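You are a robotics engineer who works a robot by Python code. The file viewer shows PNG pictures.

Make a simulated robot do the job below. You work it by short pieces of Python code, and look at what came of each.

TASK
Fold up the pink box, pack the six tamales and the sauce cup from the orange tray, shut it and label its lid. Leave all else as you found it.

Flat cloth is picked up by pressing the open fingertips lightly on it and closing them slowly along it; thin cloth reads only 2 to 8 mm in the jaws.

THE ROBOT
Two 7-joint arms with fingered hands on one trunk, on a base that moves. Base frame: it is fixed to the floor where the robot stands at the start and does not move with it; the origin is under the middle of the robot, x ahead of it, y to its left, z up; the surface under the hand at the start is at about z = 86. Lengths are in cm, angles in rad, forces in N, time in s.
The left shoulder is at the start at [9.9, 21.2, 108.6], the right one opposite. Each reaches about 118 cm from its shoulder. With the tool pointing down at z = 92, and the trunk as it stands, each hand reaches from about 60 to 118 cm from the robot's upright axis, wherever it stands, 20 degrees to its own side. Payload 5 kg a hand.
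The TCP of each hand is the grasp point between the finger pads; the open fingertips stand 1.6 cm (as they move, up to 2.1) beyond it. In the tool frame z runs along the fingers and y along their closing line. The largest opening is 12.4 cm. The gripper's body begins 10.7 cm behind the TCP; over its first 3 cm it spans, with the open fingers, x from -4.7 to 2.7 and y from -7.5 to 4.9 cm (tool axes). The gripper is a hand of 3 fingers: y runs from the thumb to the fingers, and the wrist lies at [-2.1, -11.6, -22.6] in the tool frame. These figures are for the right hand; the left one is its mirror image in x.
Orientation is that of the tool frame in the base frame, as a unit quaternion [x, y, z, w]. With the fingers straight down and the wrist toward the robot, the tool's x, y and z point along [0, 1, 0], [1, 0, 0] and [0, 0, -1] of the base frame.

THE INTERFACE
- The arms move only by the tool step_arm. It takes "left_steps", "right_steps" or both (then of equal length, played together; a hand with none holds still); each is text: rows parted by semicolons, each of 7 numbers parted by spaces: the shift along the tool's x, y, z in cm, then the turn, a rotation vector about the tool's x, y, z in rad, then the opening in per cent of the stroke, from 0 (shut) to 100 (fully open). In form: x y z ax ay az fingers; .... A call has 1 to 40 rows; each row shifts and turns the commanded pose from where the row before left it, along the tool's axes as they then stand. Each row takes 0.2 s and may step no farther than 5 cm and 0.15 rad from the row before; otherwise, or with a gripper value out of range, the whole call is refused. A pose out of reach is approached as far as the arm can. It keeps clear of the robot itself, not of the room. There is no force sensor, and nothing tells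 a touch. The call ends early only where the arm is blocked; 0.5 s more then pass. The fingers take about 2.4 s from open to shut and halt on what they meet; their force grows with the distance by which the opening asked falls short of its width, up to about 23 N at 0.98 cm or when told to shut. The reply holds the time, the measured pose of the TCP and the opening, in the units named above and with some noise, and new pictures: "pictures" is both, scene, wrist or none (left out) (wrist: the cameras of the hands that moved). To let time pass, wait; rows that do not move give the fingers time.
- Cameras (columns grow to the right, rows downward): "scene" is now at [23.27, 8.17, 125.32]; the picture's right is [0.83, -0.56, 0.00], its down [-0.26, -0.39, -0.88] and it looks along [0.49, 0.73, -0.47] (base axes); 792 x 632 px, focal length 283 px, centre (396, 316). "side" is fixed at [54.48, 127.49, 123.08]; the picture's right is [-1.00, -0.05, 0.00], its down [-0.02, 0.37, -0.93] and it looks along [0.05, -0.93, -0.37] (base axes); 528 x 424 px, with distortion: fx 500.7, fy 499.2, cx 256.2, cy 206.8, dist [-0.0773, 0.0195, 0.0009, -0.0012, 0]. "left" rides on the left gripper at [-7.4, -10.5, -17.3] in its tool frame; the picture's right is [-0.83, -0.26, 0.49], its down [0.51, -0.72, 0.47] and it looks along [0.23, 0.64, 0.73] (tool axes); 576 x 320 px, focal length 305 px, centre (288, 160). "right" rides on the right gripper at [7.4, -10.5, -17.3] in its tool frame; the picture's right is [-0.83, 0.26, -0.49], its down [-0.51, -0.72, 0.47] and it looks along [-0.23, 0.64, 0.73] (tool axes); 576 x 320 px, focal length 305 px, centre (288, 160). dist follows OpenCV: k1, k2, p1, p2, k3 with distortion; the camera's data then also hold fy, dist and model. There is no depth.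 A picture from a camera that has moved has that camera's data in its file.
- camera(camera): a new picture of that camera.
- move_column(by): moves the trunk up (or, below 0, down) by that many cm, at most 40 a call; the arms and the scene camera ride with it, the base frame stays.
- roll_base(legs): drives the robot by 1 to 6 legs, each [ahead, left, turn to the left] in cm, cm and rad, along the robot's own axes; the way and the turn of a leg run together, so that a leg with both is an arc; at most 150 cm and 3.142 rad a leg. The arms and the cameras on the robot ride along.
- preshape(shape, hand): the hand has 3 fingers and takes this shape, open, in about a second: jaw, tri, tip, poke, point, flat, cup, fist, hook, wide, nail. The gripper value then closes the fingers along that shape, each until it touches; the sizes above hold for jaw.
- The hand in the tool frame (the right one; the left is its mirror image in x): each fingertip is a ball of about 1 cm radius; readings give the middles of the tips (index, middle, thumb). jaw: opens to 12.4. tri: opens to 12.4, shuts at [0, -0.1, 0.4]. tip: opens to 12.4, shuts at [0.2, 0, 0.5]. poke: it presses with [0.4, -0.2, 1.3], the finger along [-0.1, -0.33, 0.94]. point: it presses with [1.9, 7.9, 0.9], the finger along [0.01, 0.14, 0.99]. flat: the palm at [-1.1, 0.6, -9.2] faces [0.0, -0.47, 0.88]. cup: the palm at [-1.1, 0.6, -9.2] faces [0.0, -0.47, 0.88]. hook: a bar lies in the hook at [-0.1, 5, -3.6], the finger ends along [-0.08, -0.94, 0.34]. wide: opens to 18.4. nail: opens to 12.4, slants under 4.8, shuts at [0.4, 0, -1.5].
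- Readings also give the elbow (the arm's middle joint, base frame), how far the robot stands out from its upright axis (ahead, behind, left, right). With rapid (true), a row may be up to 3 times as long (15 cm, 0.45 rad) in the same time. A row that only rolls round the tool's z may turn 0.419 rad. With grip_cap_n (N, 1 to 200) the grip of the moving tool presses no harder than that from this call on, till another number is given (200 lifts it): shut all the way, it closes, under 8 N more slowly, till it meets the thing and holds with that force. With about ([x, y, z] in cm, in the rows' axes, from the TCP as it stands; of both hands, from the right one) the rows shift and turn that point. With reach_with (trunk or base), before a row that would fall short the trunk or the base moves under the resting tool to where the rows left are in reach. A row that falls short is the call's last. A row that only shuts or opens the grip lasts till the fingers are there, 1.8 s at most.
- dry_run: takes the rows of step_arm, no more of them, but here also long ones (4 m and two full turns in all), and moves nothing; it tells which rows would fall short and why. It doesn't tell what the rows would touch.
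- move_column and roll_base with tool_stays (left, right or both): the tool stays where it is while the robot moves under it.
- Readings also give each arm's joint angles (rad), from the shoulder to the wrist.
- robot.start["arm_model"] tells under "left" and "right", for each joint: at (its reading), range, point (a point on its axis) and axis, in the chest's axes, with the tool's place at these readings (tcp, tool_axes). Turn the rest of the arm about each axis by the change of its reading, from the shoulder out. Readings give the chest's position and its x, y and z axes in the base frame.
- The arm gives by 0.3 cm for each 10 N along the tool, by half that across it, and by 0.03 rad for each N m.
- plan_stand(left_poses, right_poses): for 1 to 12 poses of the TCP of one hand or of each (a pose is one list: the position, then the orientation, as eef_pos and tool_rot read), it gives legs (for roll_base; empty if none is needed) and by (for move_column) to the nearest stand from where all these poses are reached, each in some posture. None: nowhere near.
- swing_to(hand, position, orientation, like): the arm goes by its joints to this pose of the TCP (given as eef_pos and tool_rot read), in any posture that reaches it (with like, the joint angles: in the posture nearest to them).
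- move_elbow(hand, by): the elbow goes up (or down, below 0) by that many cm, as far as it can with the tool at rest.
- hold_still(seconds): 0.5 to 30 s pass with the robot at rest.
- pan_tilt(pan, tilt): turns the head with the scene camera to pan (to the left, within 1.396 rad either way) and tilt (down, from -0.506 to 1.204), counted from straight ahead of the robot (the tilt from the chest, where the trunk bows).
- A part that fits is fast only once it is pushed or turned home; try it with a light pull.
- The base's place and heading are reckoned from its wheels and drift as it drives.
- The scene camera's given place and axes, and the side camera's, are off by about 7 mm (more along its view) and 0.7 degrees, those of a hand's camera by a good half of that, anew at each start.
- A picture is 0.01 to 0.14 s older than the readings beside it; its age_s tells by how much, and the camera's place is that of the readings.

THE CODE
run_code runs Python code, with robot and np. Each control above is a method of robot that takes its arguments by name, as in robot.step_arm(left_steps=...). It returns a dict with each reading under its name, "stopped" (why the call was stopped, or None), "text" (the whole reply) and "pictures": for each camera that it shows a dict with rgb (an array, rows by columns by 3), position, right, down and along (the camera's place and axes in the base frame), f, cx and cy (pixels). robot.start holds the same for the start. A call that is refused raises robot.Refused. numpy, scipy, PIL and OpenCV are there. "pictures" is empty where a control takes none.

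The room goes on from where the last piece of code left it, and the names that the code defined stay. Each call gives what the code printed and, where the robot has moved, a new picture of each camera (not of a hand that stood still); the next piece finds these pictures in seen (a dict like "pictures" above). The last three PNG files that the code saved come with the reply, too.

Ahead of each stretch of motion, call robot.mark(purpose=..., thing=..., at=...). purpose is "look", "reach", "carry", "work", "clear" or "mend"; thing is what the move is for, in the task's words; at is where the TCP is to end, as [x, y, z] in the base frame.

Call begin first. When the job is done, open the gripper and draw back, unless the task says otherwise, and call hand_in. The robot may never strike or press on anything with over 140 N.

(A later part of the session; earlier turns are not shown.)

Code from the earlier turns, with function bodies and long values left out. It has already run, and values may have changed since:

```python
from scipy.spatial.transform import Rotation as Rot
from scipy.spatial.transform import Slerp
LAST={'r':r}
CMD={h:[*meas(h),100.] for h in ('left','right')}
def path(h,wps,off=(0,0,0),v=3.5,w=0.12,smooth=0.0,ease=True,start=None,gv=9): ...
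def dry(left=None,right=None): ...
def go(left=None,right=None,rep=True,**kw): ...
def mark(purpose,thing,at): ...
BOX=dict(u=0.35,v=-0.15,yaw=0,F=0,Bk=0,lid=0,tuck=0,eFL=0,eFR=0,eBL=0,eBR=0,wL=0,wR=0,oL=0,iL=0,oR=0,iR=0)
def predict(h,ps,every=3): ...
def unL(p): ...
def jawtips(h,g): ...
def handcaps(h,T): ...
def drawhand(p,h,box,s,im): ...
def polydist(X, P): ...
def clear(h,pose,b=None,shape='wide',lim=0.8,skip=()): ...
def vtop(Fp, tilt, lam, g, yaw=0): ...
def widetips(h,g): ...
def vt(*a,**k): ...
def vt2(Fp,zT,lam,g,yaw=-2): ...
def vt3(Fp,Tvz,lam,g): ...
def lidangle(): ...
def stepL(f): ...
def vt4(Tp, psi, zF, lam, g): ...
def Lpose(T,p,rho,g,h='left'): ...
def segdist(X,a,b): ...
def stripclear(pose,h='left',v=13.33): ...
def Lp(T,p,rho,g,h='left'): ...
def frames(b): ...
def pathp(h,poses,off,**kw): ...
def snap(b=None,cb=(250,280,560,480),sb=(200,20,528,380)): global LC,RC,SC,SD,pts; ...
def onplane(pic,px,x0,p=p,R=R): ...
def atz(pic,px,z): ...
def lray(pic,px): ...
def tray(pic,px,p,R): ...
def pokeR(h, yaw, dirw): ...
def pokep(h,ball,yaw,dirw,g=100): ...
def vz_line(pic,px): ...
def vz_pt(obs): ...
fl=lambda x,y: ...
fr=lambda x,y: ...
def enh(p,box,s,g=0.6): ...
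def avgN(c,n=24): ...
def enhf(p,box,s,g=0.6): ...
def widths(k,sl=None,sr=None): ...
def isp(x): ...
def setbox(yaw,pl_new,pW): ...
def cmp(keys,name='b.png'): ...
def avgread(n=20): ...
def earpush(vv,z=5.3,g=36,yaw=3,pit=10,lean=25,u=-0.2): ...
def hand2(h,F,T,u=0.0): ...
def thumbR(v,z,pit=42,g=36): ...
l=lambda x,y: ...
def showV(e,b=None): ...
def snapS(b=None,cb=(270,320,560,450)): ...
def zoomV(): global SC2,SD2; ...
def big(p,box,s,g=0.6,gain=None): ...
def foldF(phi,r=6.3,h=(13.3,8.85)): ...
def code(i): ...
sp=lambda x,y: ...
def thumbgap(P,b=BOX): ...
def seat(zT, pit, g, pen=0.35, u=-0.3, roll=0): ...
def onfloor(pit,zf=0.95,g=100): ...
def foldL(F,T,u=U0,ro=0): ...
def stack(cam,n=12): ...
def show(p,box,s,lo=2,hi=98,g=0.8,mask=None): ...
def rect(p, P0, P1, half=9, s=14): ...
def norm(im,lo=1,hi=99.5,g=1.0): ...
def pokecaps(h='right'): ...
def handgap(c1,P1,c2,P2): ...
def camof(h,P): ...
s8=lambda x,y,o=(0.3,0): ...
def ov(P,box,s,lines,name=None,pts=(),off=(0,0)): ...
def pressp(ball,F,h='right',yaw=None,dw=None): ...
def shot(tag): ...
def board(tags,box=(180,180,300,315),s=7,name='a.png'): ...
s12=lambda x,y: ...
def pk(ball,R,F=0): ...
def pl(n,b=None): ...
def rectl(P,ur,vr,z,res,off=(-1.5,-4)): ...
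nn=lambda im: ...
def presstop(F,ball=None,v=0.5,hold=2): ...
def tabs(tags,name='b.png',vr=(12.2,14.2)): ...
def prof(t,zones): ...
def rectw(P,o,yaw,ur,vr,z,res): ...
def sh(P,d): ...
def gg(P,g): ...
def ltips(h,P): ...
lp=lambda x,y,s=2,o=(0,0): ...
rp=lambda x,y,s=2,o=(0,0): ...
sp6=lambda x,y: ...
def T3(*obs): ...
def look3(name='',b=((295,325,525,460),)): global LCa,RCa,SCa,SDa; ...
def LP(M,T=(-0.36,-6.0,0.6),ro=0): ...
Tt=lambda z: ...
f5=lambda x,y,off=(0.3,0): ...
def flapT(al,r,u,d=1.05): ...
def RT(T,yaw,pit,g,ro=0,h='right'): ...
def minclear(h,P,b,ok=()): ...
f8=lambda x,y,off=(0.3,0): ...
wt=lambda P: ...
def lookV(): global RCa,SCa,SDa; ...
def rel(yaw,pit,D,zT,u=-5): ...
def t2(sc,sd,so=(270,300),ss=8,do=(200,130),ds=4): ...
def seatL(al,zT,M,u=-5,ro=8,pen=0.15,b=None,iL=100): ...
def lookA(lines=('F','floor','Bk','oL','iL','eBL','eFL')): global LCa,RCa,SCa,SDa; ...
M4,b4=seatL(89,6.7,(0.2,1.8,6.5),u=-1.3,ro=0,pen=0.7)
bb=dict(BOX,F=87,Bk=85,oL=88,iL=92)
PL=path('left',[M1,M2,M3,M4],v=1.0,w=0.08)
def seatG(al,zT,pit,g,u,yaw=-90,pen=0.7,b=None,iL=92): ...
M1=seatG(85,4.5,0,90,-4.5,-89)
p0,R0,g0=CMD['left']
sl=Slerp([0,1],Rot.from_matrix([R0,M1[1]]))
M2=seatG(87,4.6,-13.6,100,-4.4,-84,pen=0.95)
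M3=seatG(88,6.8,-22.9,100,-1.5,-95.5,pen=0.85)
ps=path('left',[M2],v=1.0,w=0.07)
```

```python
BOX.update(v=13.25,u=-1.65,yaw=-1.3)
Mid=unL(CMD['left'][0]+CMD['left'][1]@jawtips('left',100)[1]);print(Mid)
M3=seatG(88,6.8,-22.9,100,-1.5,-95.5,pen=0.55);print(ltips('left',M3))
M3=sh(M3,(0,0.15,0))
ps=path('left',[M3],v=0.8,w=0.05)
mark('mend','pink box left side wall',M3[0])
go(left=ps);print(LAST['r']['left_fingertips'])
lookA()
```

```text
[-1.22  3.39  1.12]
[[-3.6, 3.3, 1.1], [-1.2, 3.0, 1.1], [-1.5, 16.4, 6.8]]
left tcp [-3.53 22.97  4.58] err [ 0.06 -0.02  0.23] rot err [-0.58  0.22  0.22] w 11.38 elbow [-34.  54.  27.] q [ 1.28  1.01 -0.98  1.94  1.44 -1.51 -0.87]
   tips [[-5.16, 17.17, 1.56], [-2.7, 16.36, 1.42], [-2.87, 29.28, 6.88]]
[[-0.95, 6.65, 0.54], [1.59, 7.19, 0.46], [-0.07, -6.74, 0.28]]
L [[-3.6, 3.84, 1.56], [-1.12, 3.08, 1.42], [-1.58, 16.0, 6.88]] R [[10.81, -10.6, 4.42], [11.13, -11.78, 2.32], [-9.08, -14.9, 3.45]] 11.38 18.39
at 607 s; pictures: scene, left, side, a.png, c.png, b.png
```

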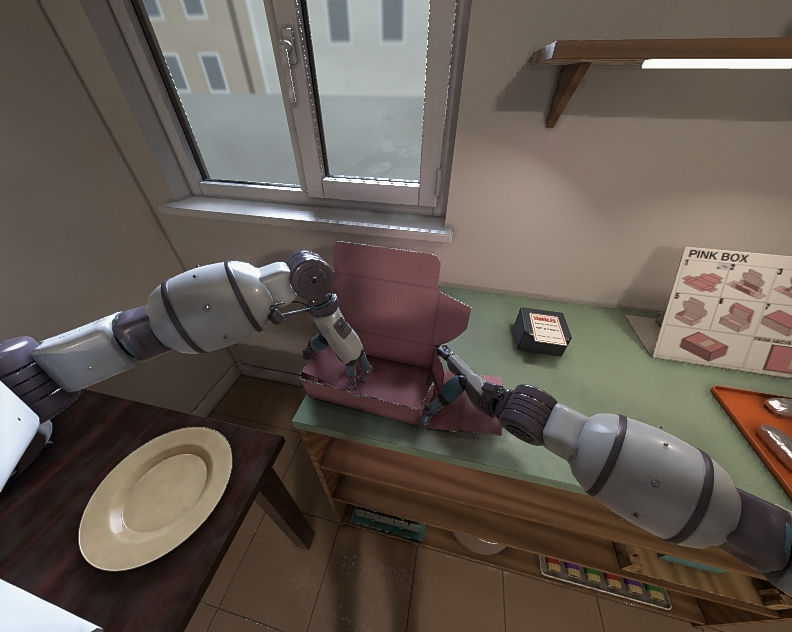

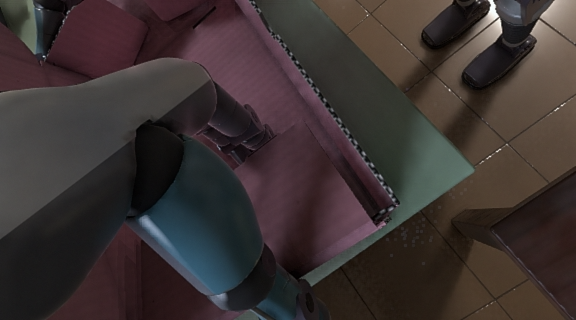

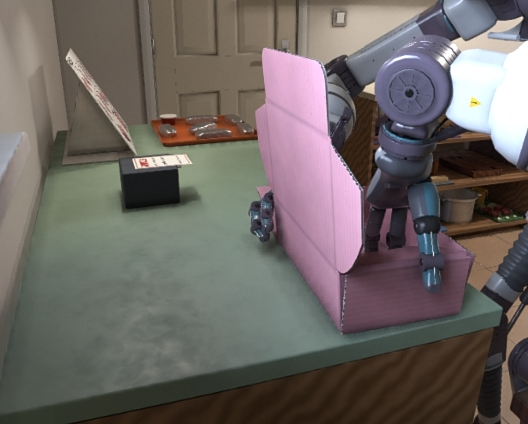

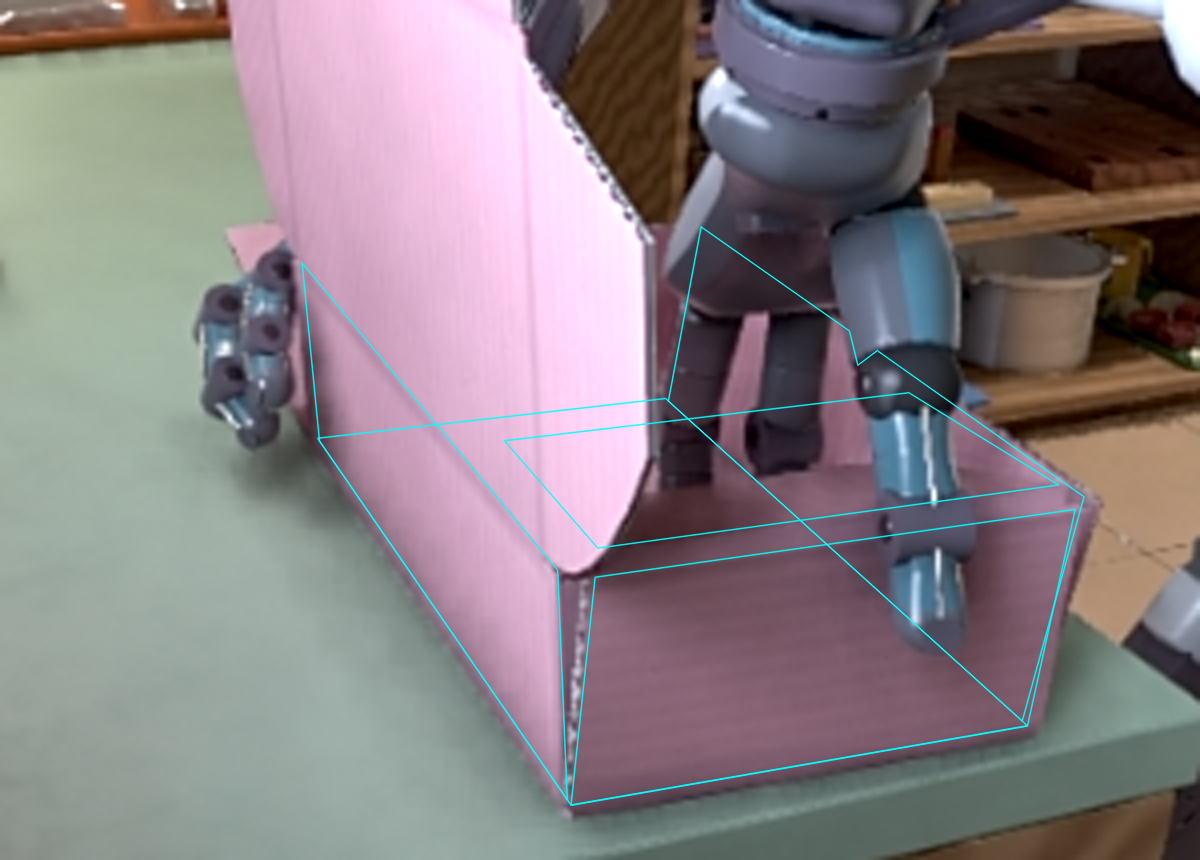

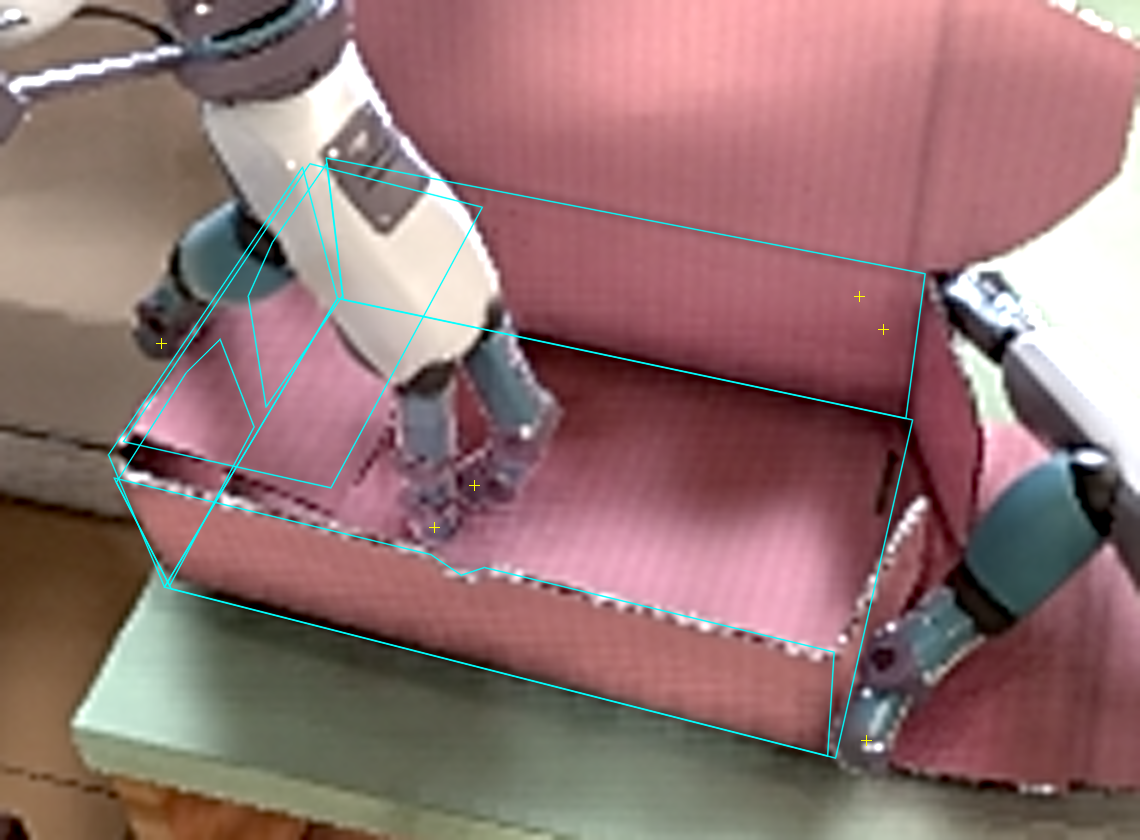

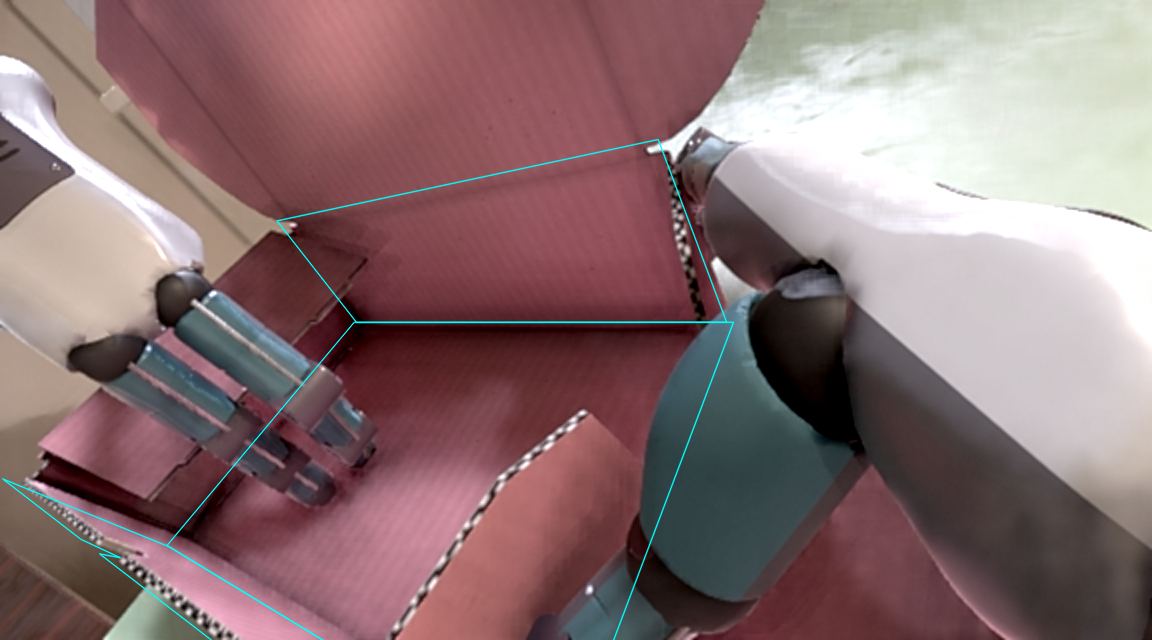

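```python
BOX.update(v=13.1,u=-1.65,yaw=-1.4)
U0=-1.4
way=[seatG(88,6.8,-11,100,-1.5,-93,pen=0.65),seatG(89,6.6,2,100,-1.5,-91,pen=0.6),Lp((U0,14.3,6.4),13,0,85),Lp((U0,14.3,6.3),21,0,52),foldL(foldF(22,5.2),(14.3,6.2),U0)]
bb=dict(BOX,oL=89,iL=103)
for w_ in way: print(round(w_[2]),ltips('left',w_),clear('left',w_,bb,shape='jaw',lim=0.3))
P1=path('left',way[:2],v=1.6,w=0.09)
P2=path('left',way[2:],v=1.2,w=0.07,gv=5,start=P1[-1])
PL=P1[:-1]+P2;print(len(PL))
mark('work','pink box left inner wall',PL[-1][0])
go(left=PL);print(LAST['r']['left_fingertips'])
BOX.update(oL=90,iL=112)
lookA()
```

```text
100 [[-3.1, 1.5, 4.0], [-0.7, 1.4, 4.0], [-1.5, 15.6, 6.8]] {'th1-oL': -0.35, 'th1-sL': -0.35, 'th1-iL': 0.02, 'th2-oL': -0.15, 'th2-sL': -0.15}
100 [[-2.6, 0.7, 7.0], [-0.2, 0.6, 7.0], [-1.5, 15.1, 6.6]] {'th1-oL': -0.44, 'th1-sL': -0.43, 'th1-iL': 0.15, 'th2-eFL': 0.3, 'th2-oL': -0.27, 'th2-sL': -0.23}
85 [[-2.2, 2.0, 9.1], [0.2, 2.0, 9.1], [-1.4, 14.3, 6.4]] {'th1-eFL': 0.25, 'th1-oL': -0.54, 'th1-sL': -0.5, 'th1-iL': 0.24, 'th2-eFL': -0.29, 'th2-oL': -0.7, 'th2-sL': -0.31}
52 [[-2.2, 6.3, 9.3], [0.2, 6.3, 9.3], [-1.4, 14.3, 6.3]] {'th2-eFL': -0.29, 'th2-oL': -0.7}
36 [[-2.2, 8.0, 7.9], [0.2, 8.0, 7.9], [-1.4, 14.3, 6.2]] {'f0-iL': -1.0, 'f1-iL': -1.0, 'th2-eFL': -0.29, 'th2-oL': -0.7}
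21
left tcp [-2.58 24.53  7.55] err [0.19 0.16 0.07] rot err [-0.05 -0.11  0.05] w 7.09 elbow [-41.  58.  26.] q [ 1.04  1.14 -0.73  1.75  2.1  -1.24 -1.28]
   tips [[-3.44, 20.17, 7.99], [-1.13, 19.69, 8.53], [-2.6, 27.76, 6.1]]
[[-0.75, 4.33, 0.77], [1.57, 4.89, 0.37], [-0.1, -3.5, 0.51]]
L [[-1.96, 7.03, 7.99], [0.36, 6.6, 8.53], [-1.31, 14.63, 6.1]] R [[11.07, -10.52, 4.41], [11.2, -11.62, 2.34], [-9.02, -14.8, 3.43]] 7.09 18.38
at 612 s; pictures: scene, left, side, a.png, c.png, b.png
```

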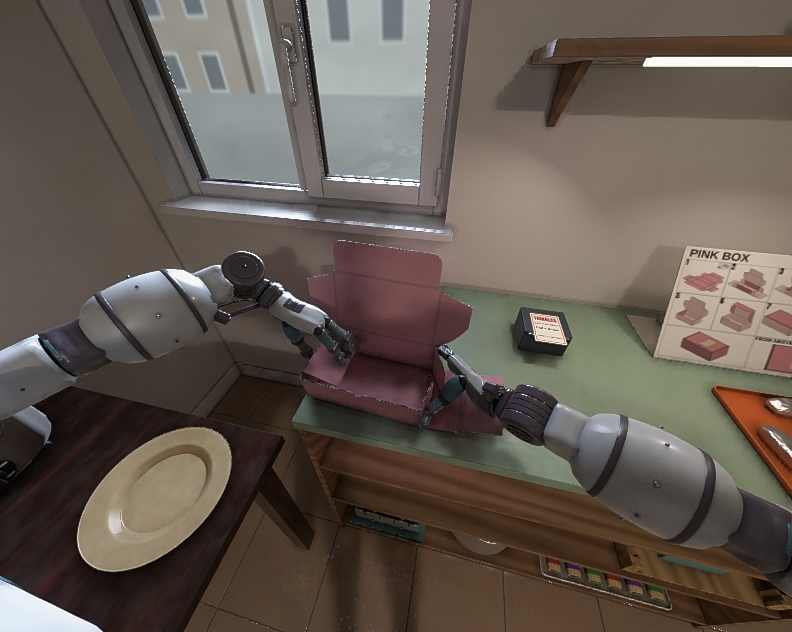

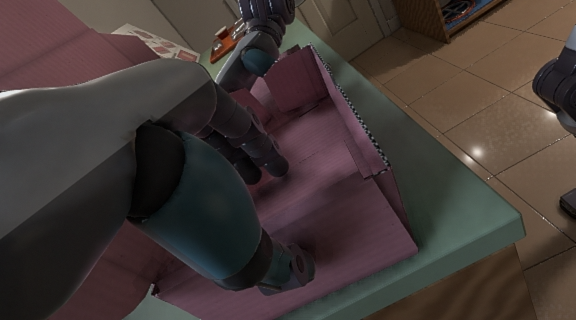

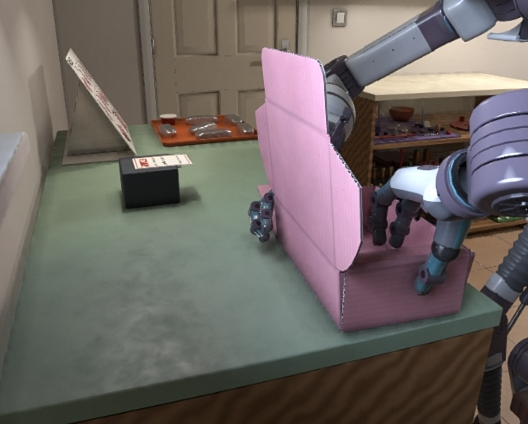

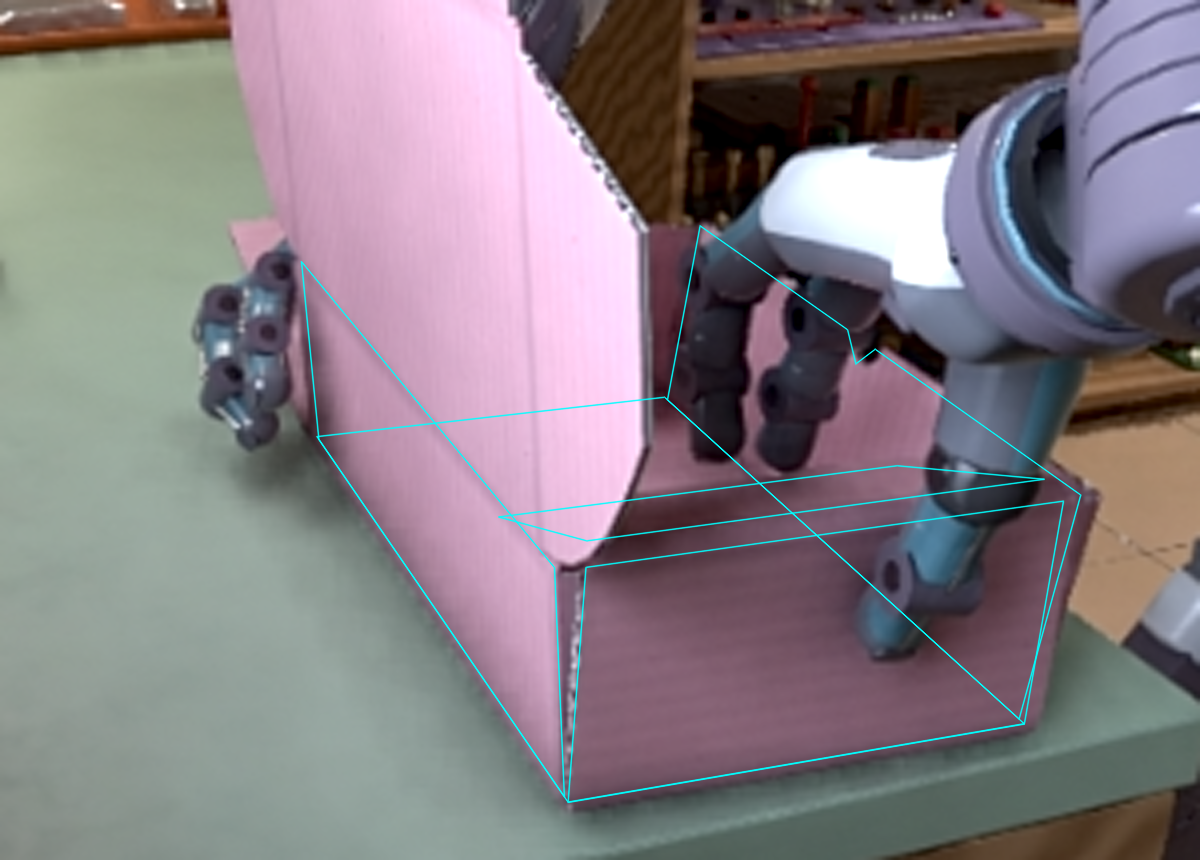

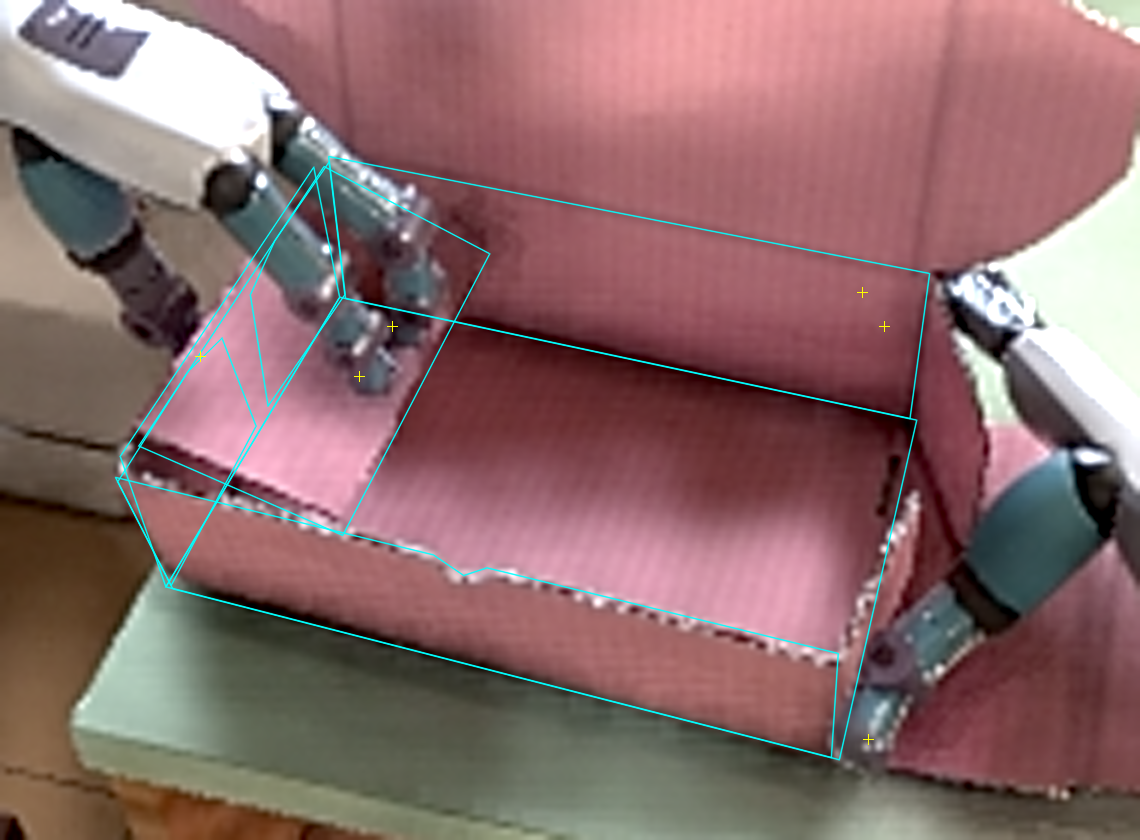

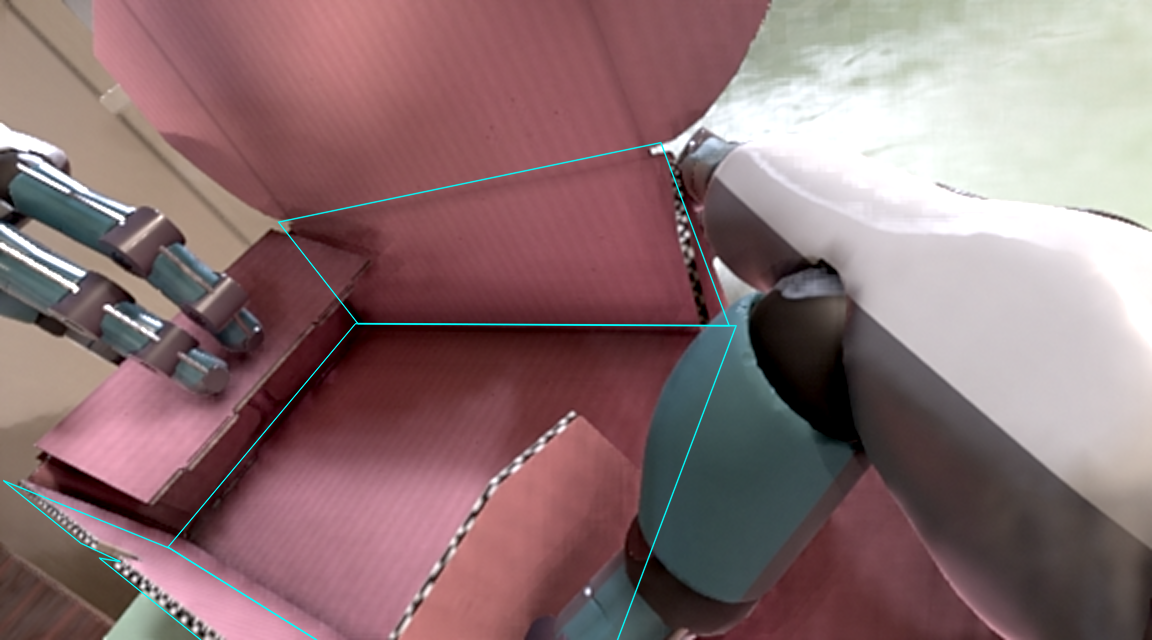

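```python
way=[Lp((U0,14.3,6.1),27,0,36),Lp((U0,14.25,6.05),37,0,26)]
for w_ in way: print(round(w_[2]),ltips('left',w_),clear('left',w_,dict(BOX,iL=102),shape='jaw',lim=0.3))
PL=path('left',way,v=1.2,w=0.08,gv=4)
mark('work','pink box left inner wall',PL[-1][0])
go(left=PL);print(LAST['r']['left_fingertips'])
lookA()
```

```text
36 [[-2.2, 8.4, 9.0], [0.2, 8.4, 9.0], [-1.4, 14.3, 6.1]] {'f0-iL': -0.18, 'f1-iL': -0.18, 'th2-eFL': -0.29, 'th2-oL': -0.59}
26 [[-2.2, 10.0, 9.2], [0.2, 10.0, 9.2], [-1.4, 14.2, 6.0]] {'f0-iL': -0.32, 'f1-iL': -0.32, 'th2-eFL': -0.34, 'th2-oL': -0.64}
left tcp [-2.6  25.69  7.87] err [ 0.15  0.22 -0.12] rot err [ 0.33  0.07 -0.07] w 3.48 elbow [-43.  57.  23.] q [ 0.89  1.1  -0.61  1.58  2.45 -1.31 -1.56]
   tips [[-3.44, 23.28, 9.09], [-1.11, 23.27, 8.99], [-2.69, 27.81, 5.92]]
[[-0.78, 2.68, 0.47], [1.55, 2.58, 0.52], [-0.14, -2.87, 0.3]]
L [[-2.04, 10.13, 9.09], [0.29, 10.18, 8.99], [-1.4, 14.68, 5.92]] R [[10.77, -10.48, 4.34], [11.19, -11.55, 2.27], [-9.06, -14.66, 3.4]] 3.48 18.39
at 614 s; pictures: scene, left, side, a.png, c.png, b.png
```

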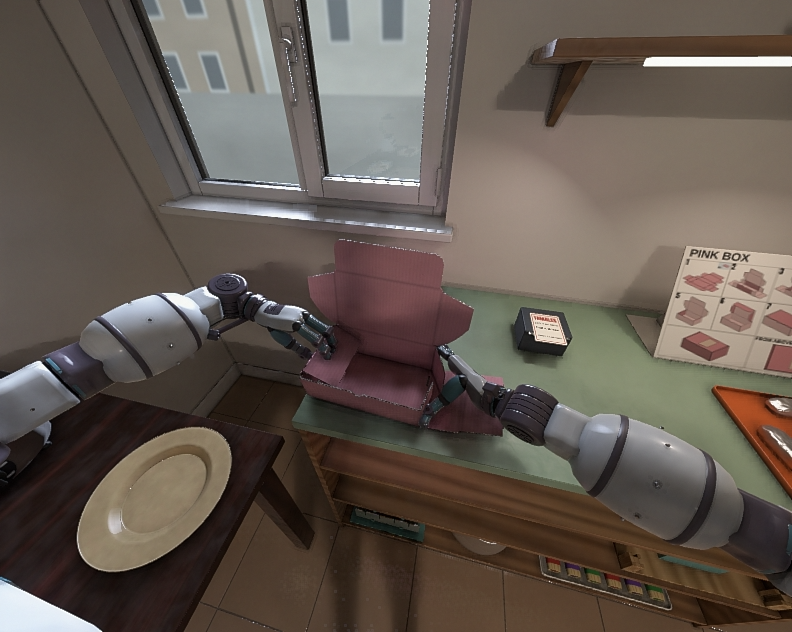

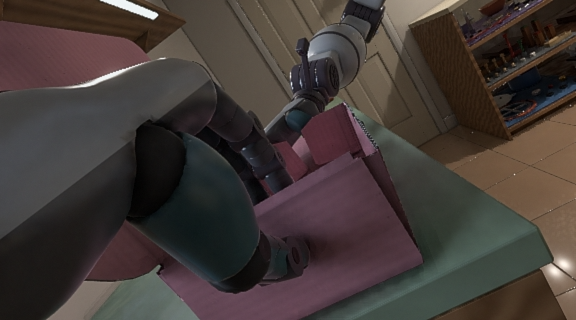

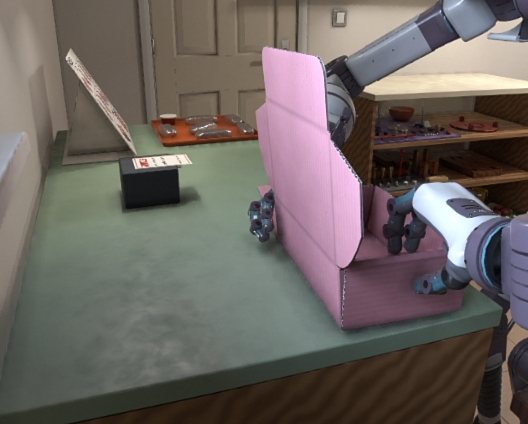

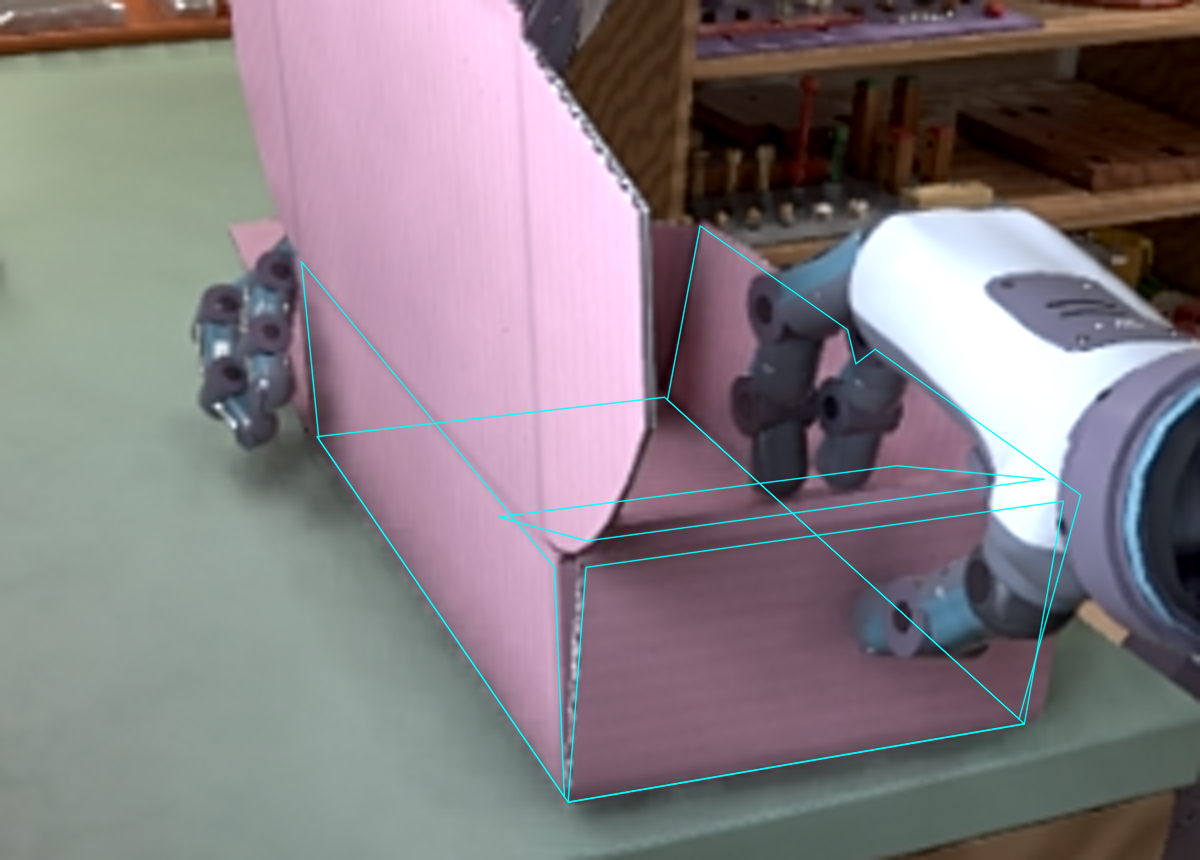

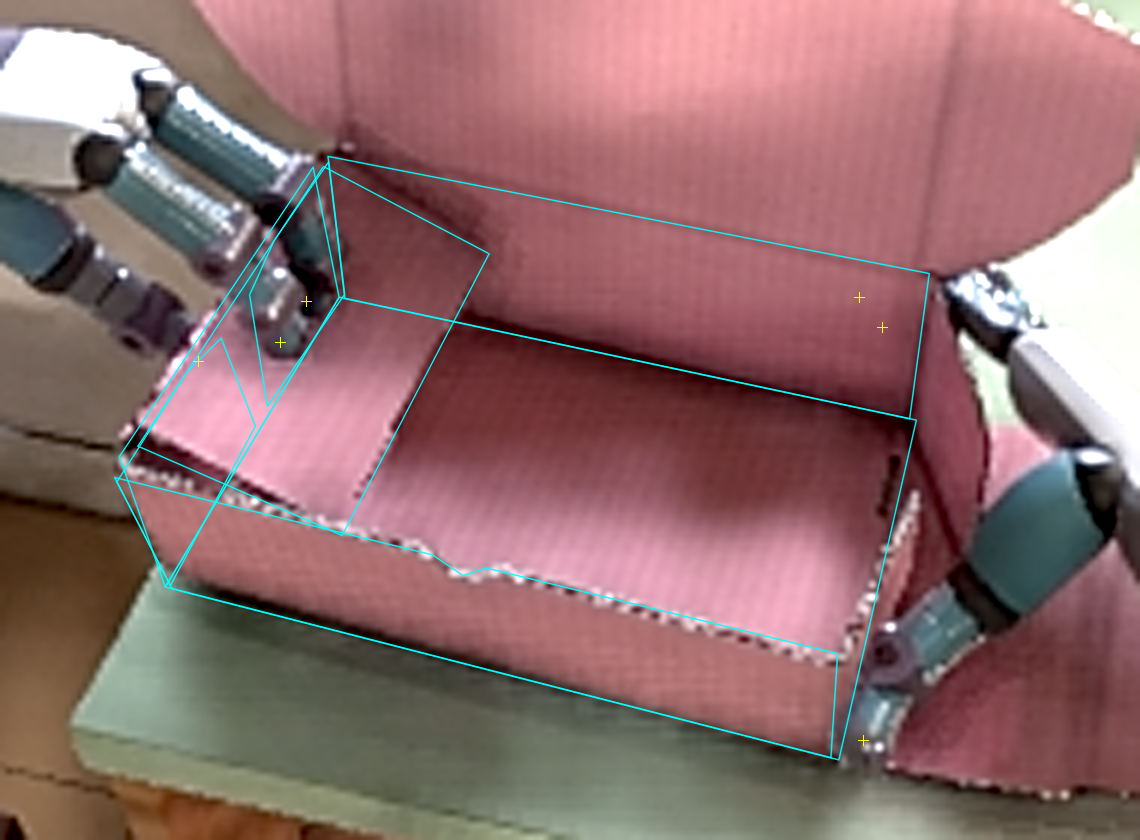

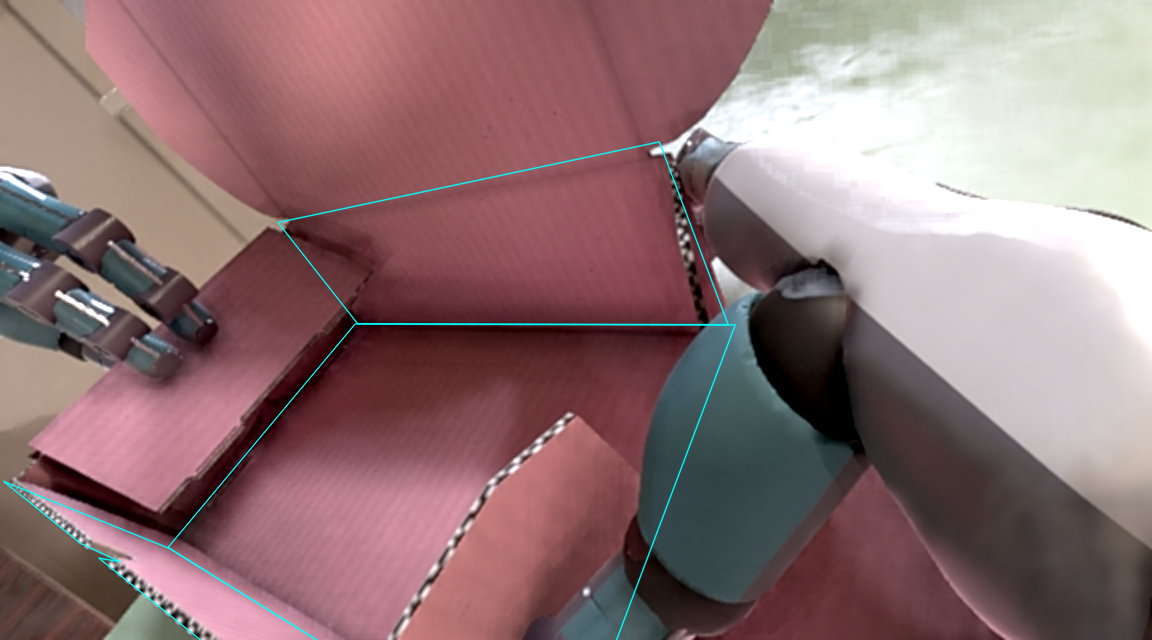

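```python
way=[Lp((U0,14.3,5.7),18,0,26),Lp((U0,14.4,5.1),5,0,26),Lp((U0,14.5,4.6),-2,0,26)]
for w_ in way: print(round(w_[2]),ltips('left',w_))
PL=path('left',way,v=1.0,w=0.075)
mark('work','pink box left inner wall',PL[-1][0])
go(left=PL);print(LAST['r']['left_fingertips'])
BOX.update(iL=148)
lookA()
```

```text
26 [[-2.2, 9.2, 7.2], [0.2, 9.2, 7.2], [-1.4, 14.3, 5.7]]
26 [[-2.2, 9.1, 5.5], [0.2, 9.1, 5.5], [-1.4, 14.4, 5.1]]
26 [[-2.2, 9.2, 4.3], [0.2, 9.2, 4.3], [-1.4, 14.5, 4.6]]
left tcp [-2.62 24.92  5.27] err [0.14 0.   0.36] rot err [-0.4  -0.11 -0.37] w 3.27 elbow [-39.  57.  27.] q [ 1.15  1.11 -0.84  1.83  1.78 -1.3  -1.08]
   tips [[-3.48, 22.28, 4.72], [-1.16, 22.13, 4.73], [-2.58, 27.84, 4.9]]
[[-0.78, 2.68, 0.47], [1.54, 2.76, 0.47], [-0.05, -2.91, 0.45]]
L [[-2.05, 9.13, 4.72], [0.27, 9.04, 4.73], [-1.29, 14.72, 4.9]] R [[11.0, -10.25, 4.39], [11.14, -11.53, 2.32], [-9.02, -14.67, 3.38]] 3.27 18.37
at 617 s; pictures: scene, left, side, a.png, c.png, b.png
```

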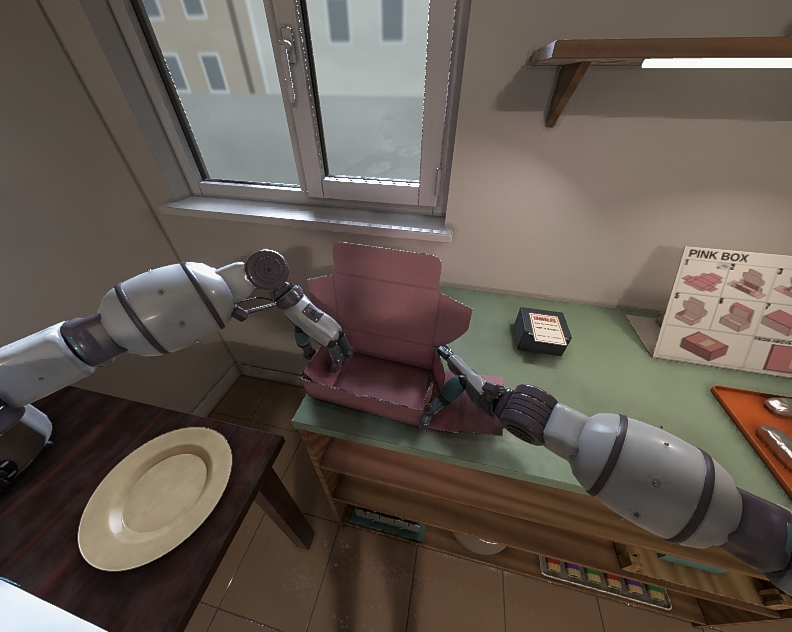

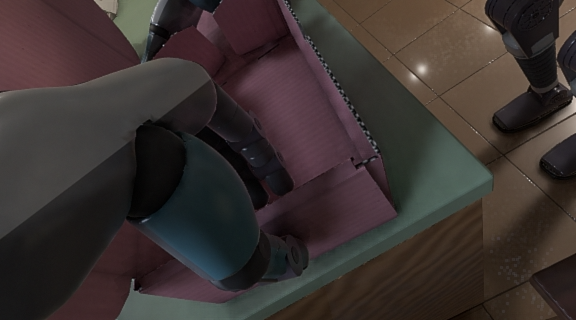

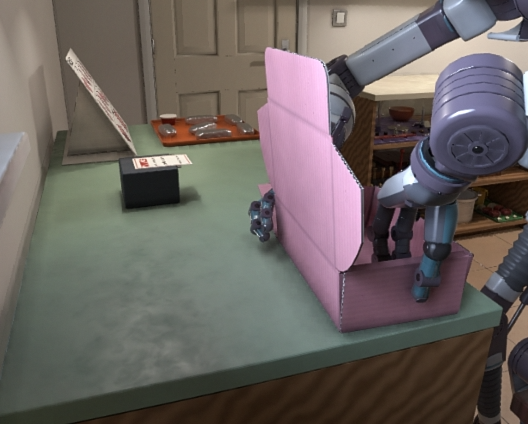

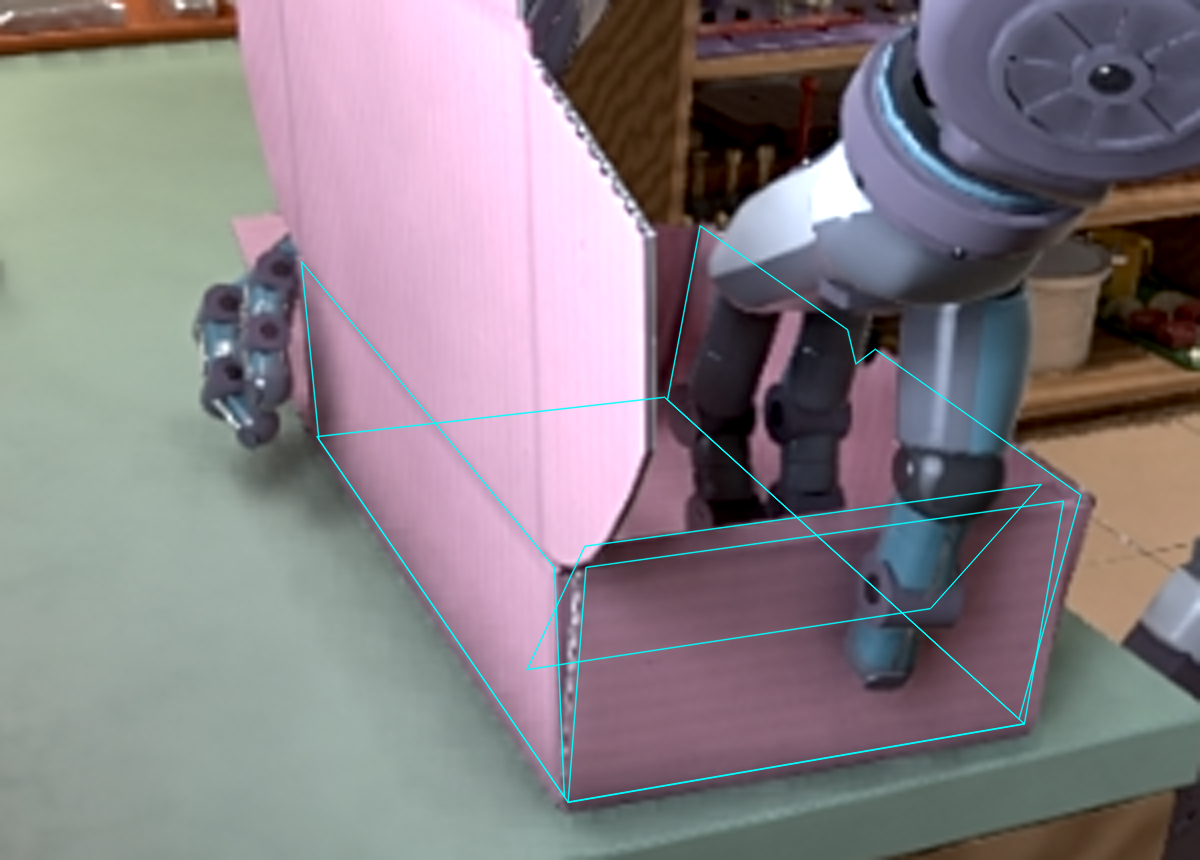

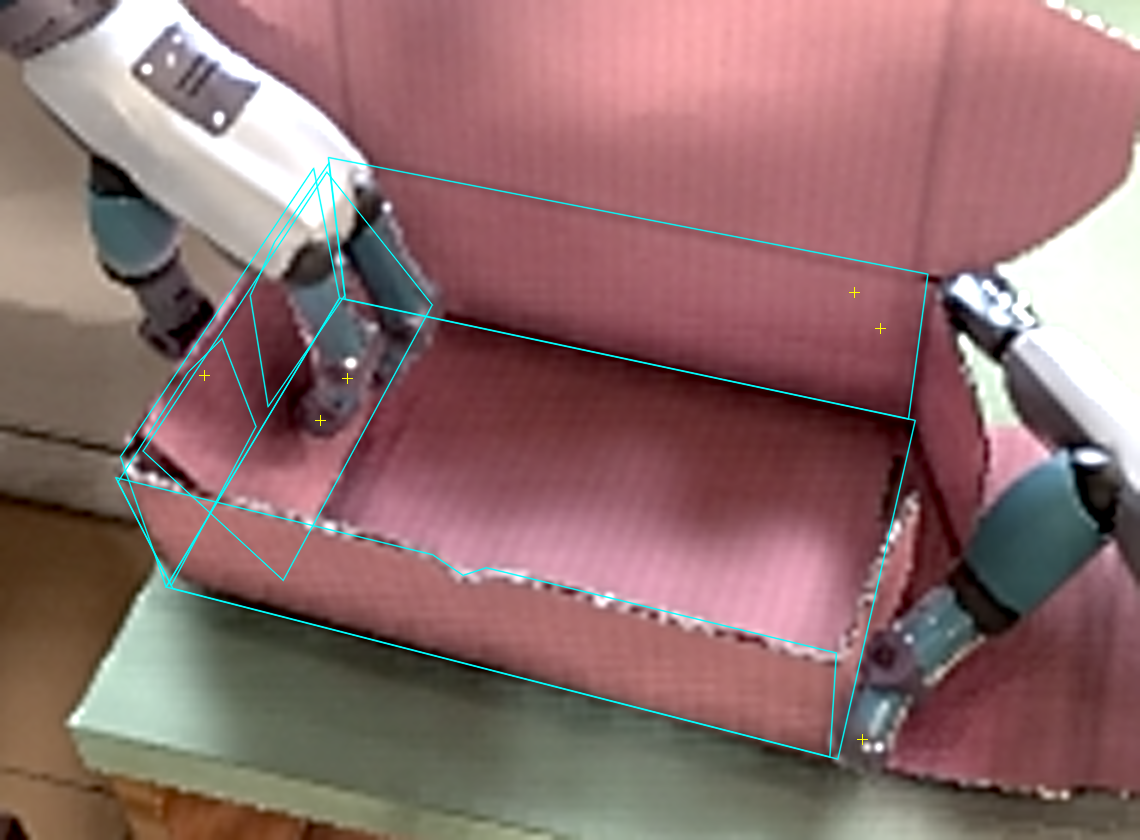

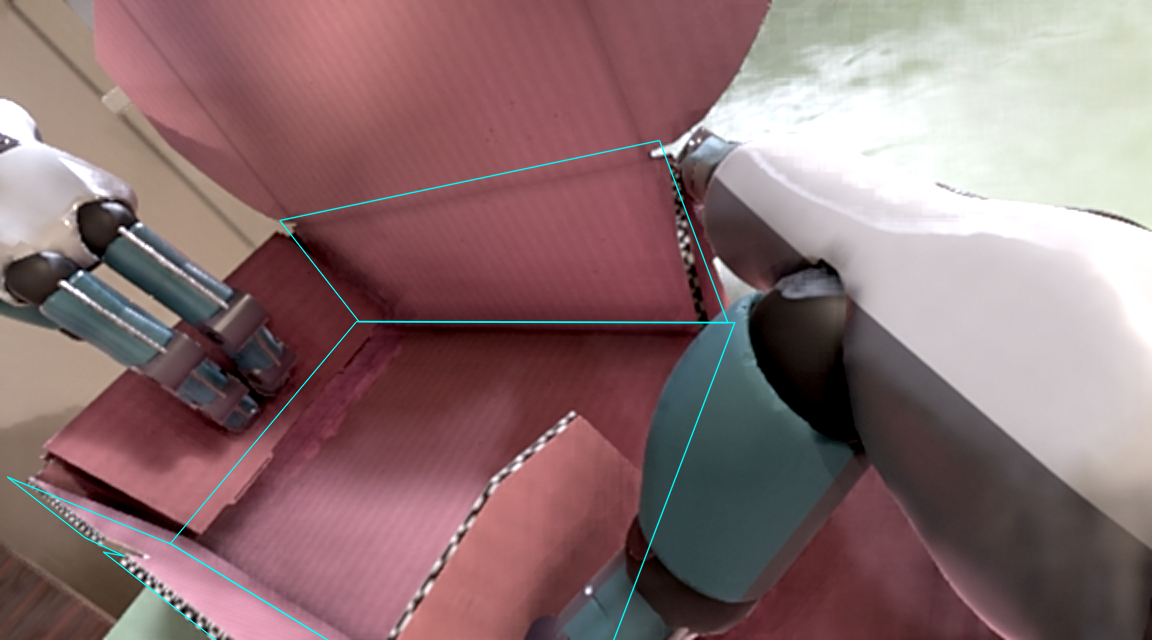

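```python
way=[foldL((10.2,4.1),(14.6,4.3),U0),foldL((11.2,3.6),(14.65,3.75),U0),gg(foldL((11.95,3.7),(14.75,3.75),U0),6)]
PL=path('left',way,v=0.6,w=0.04,gv=4);print(len(PL),[round(w_[2]) for w_ in way])
mark('work','pink box: press the left inner wall out against the ears',way[-1][0])
go(left=PL+[PL[-1]]);print(LAST['r']['left_fingertips'])
BOX.update(iL=178)
lookA()
```

```text
7 [19, 11, 6]
left tcp [-2.5  26.26  4.89] err [ 0.23 -0.16  0.77] rot err [-0.61 -0.28 -0.01] w 3.24 elbow [-40.  58.  27.] q [ 1.13  1.13 -0.83  1.8   1.81 -1.29 -1.13]
   tips [[-3.38, 23.71, 4.45], [-1.02, 23.47, 4.41], [-2.55, 28.32, 4.69]]
[[-0.82, 2.58, 0.42], [1.54, 2.76, 0.47], [-0.1, -2.05, 0.21]]
L [[-1.99, 10.56, 4.45], [0.37, 10.38, 4.41], [-1.27, 15.19, 4.69]] R [[10.82, -10.48, 4.31], [11.04, -11.69, 2.43], [-9.13, -14.8, 3.44]] 3.24 18.36
at 619 s; pictures: scene, left, side, a.png, c.png, b.png
```

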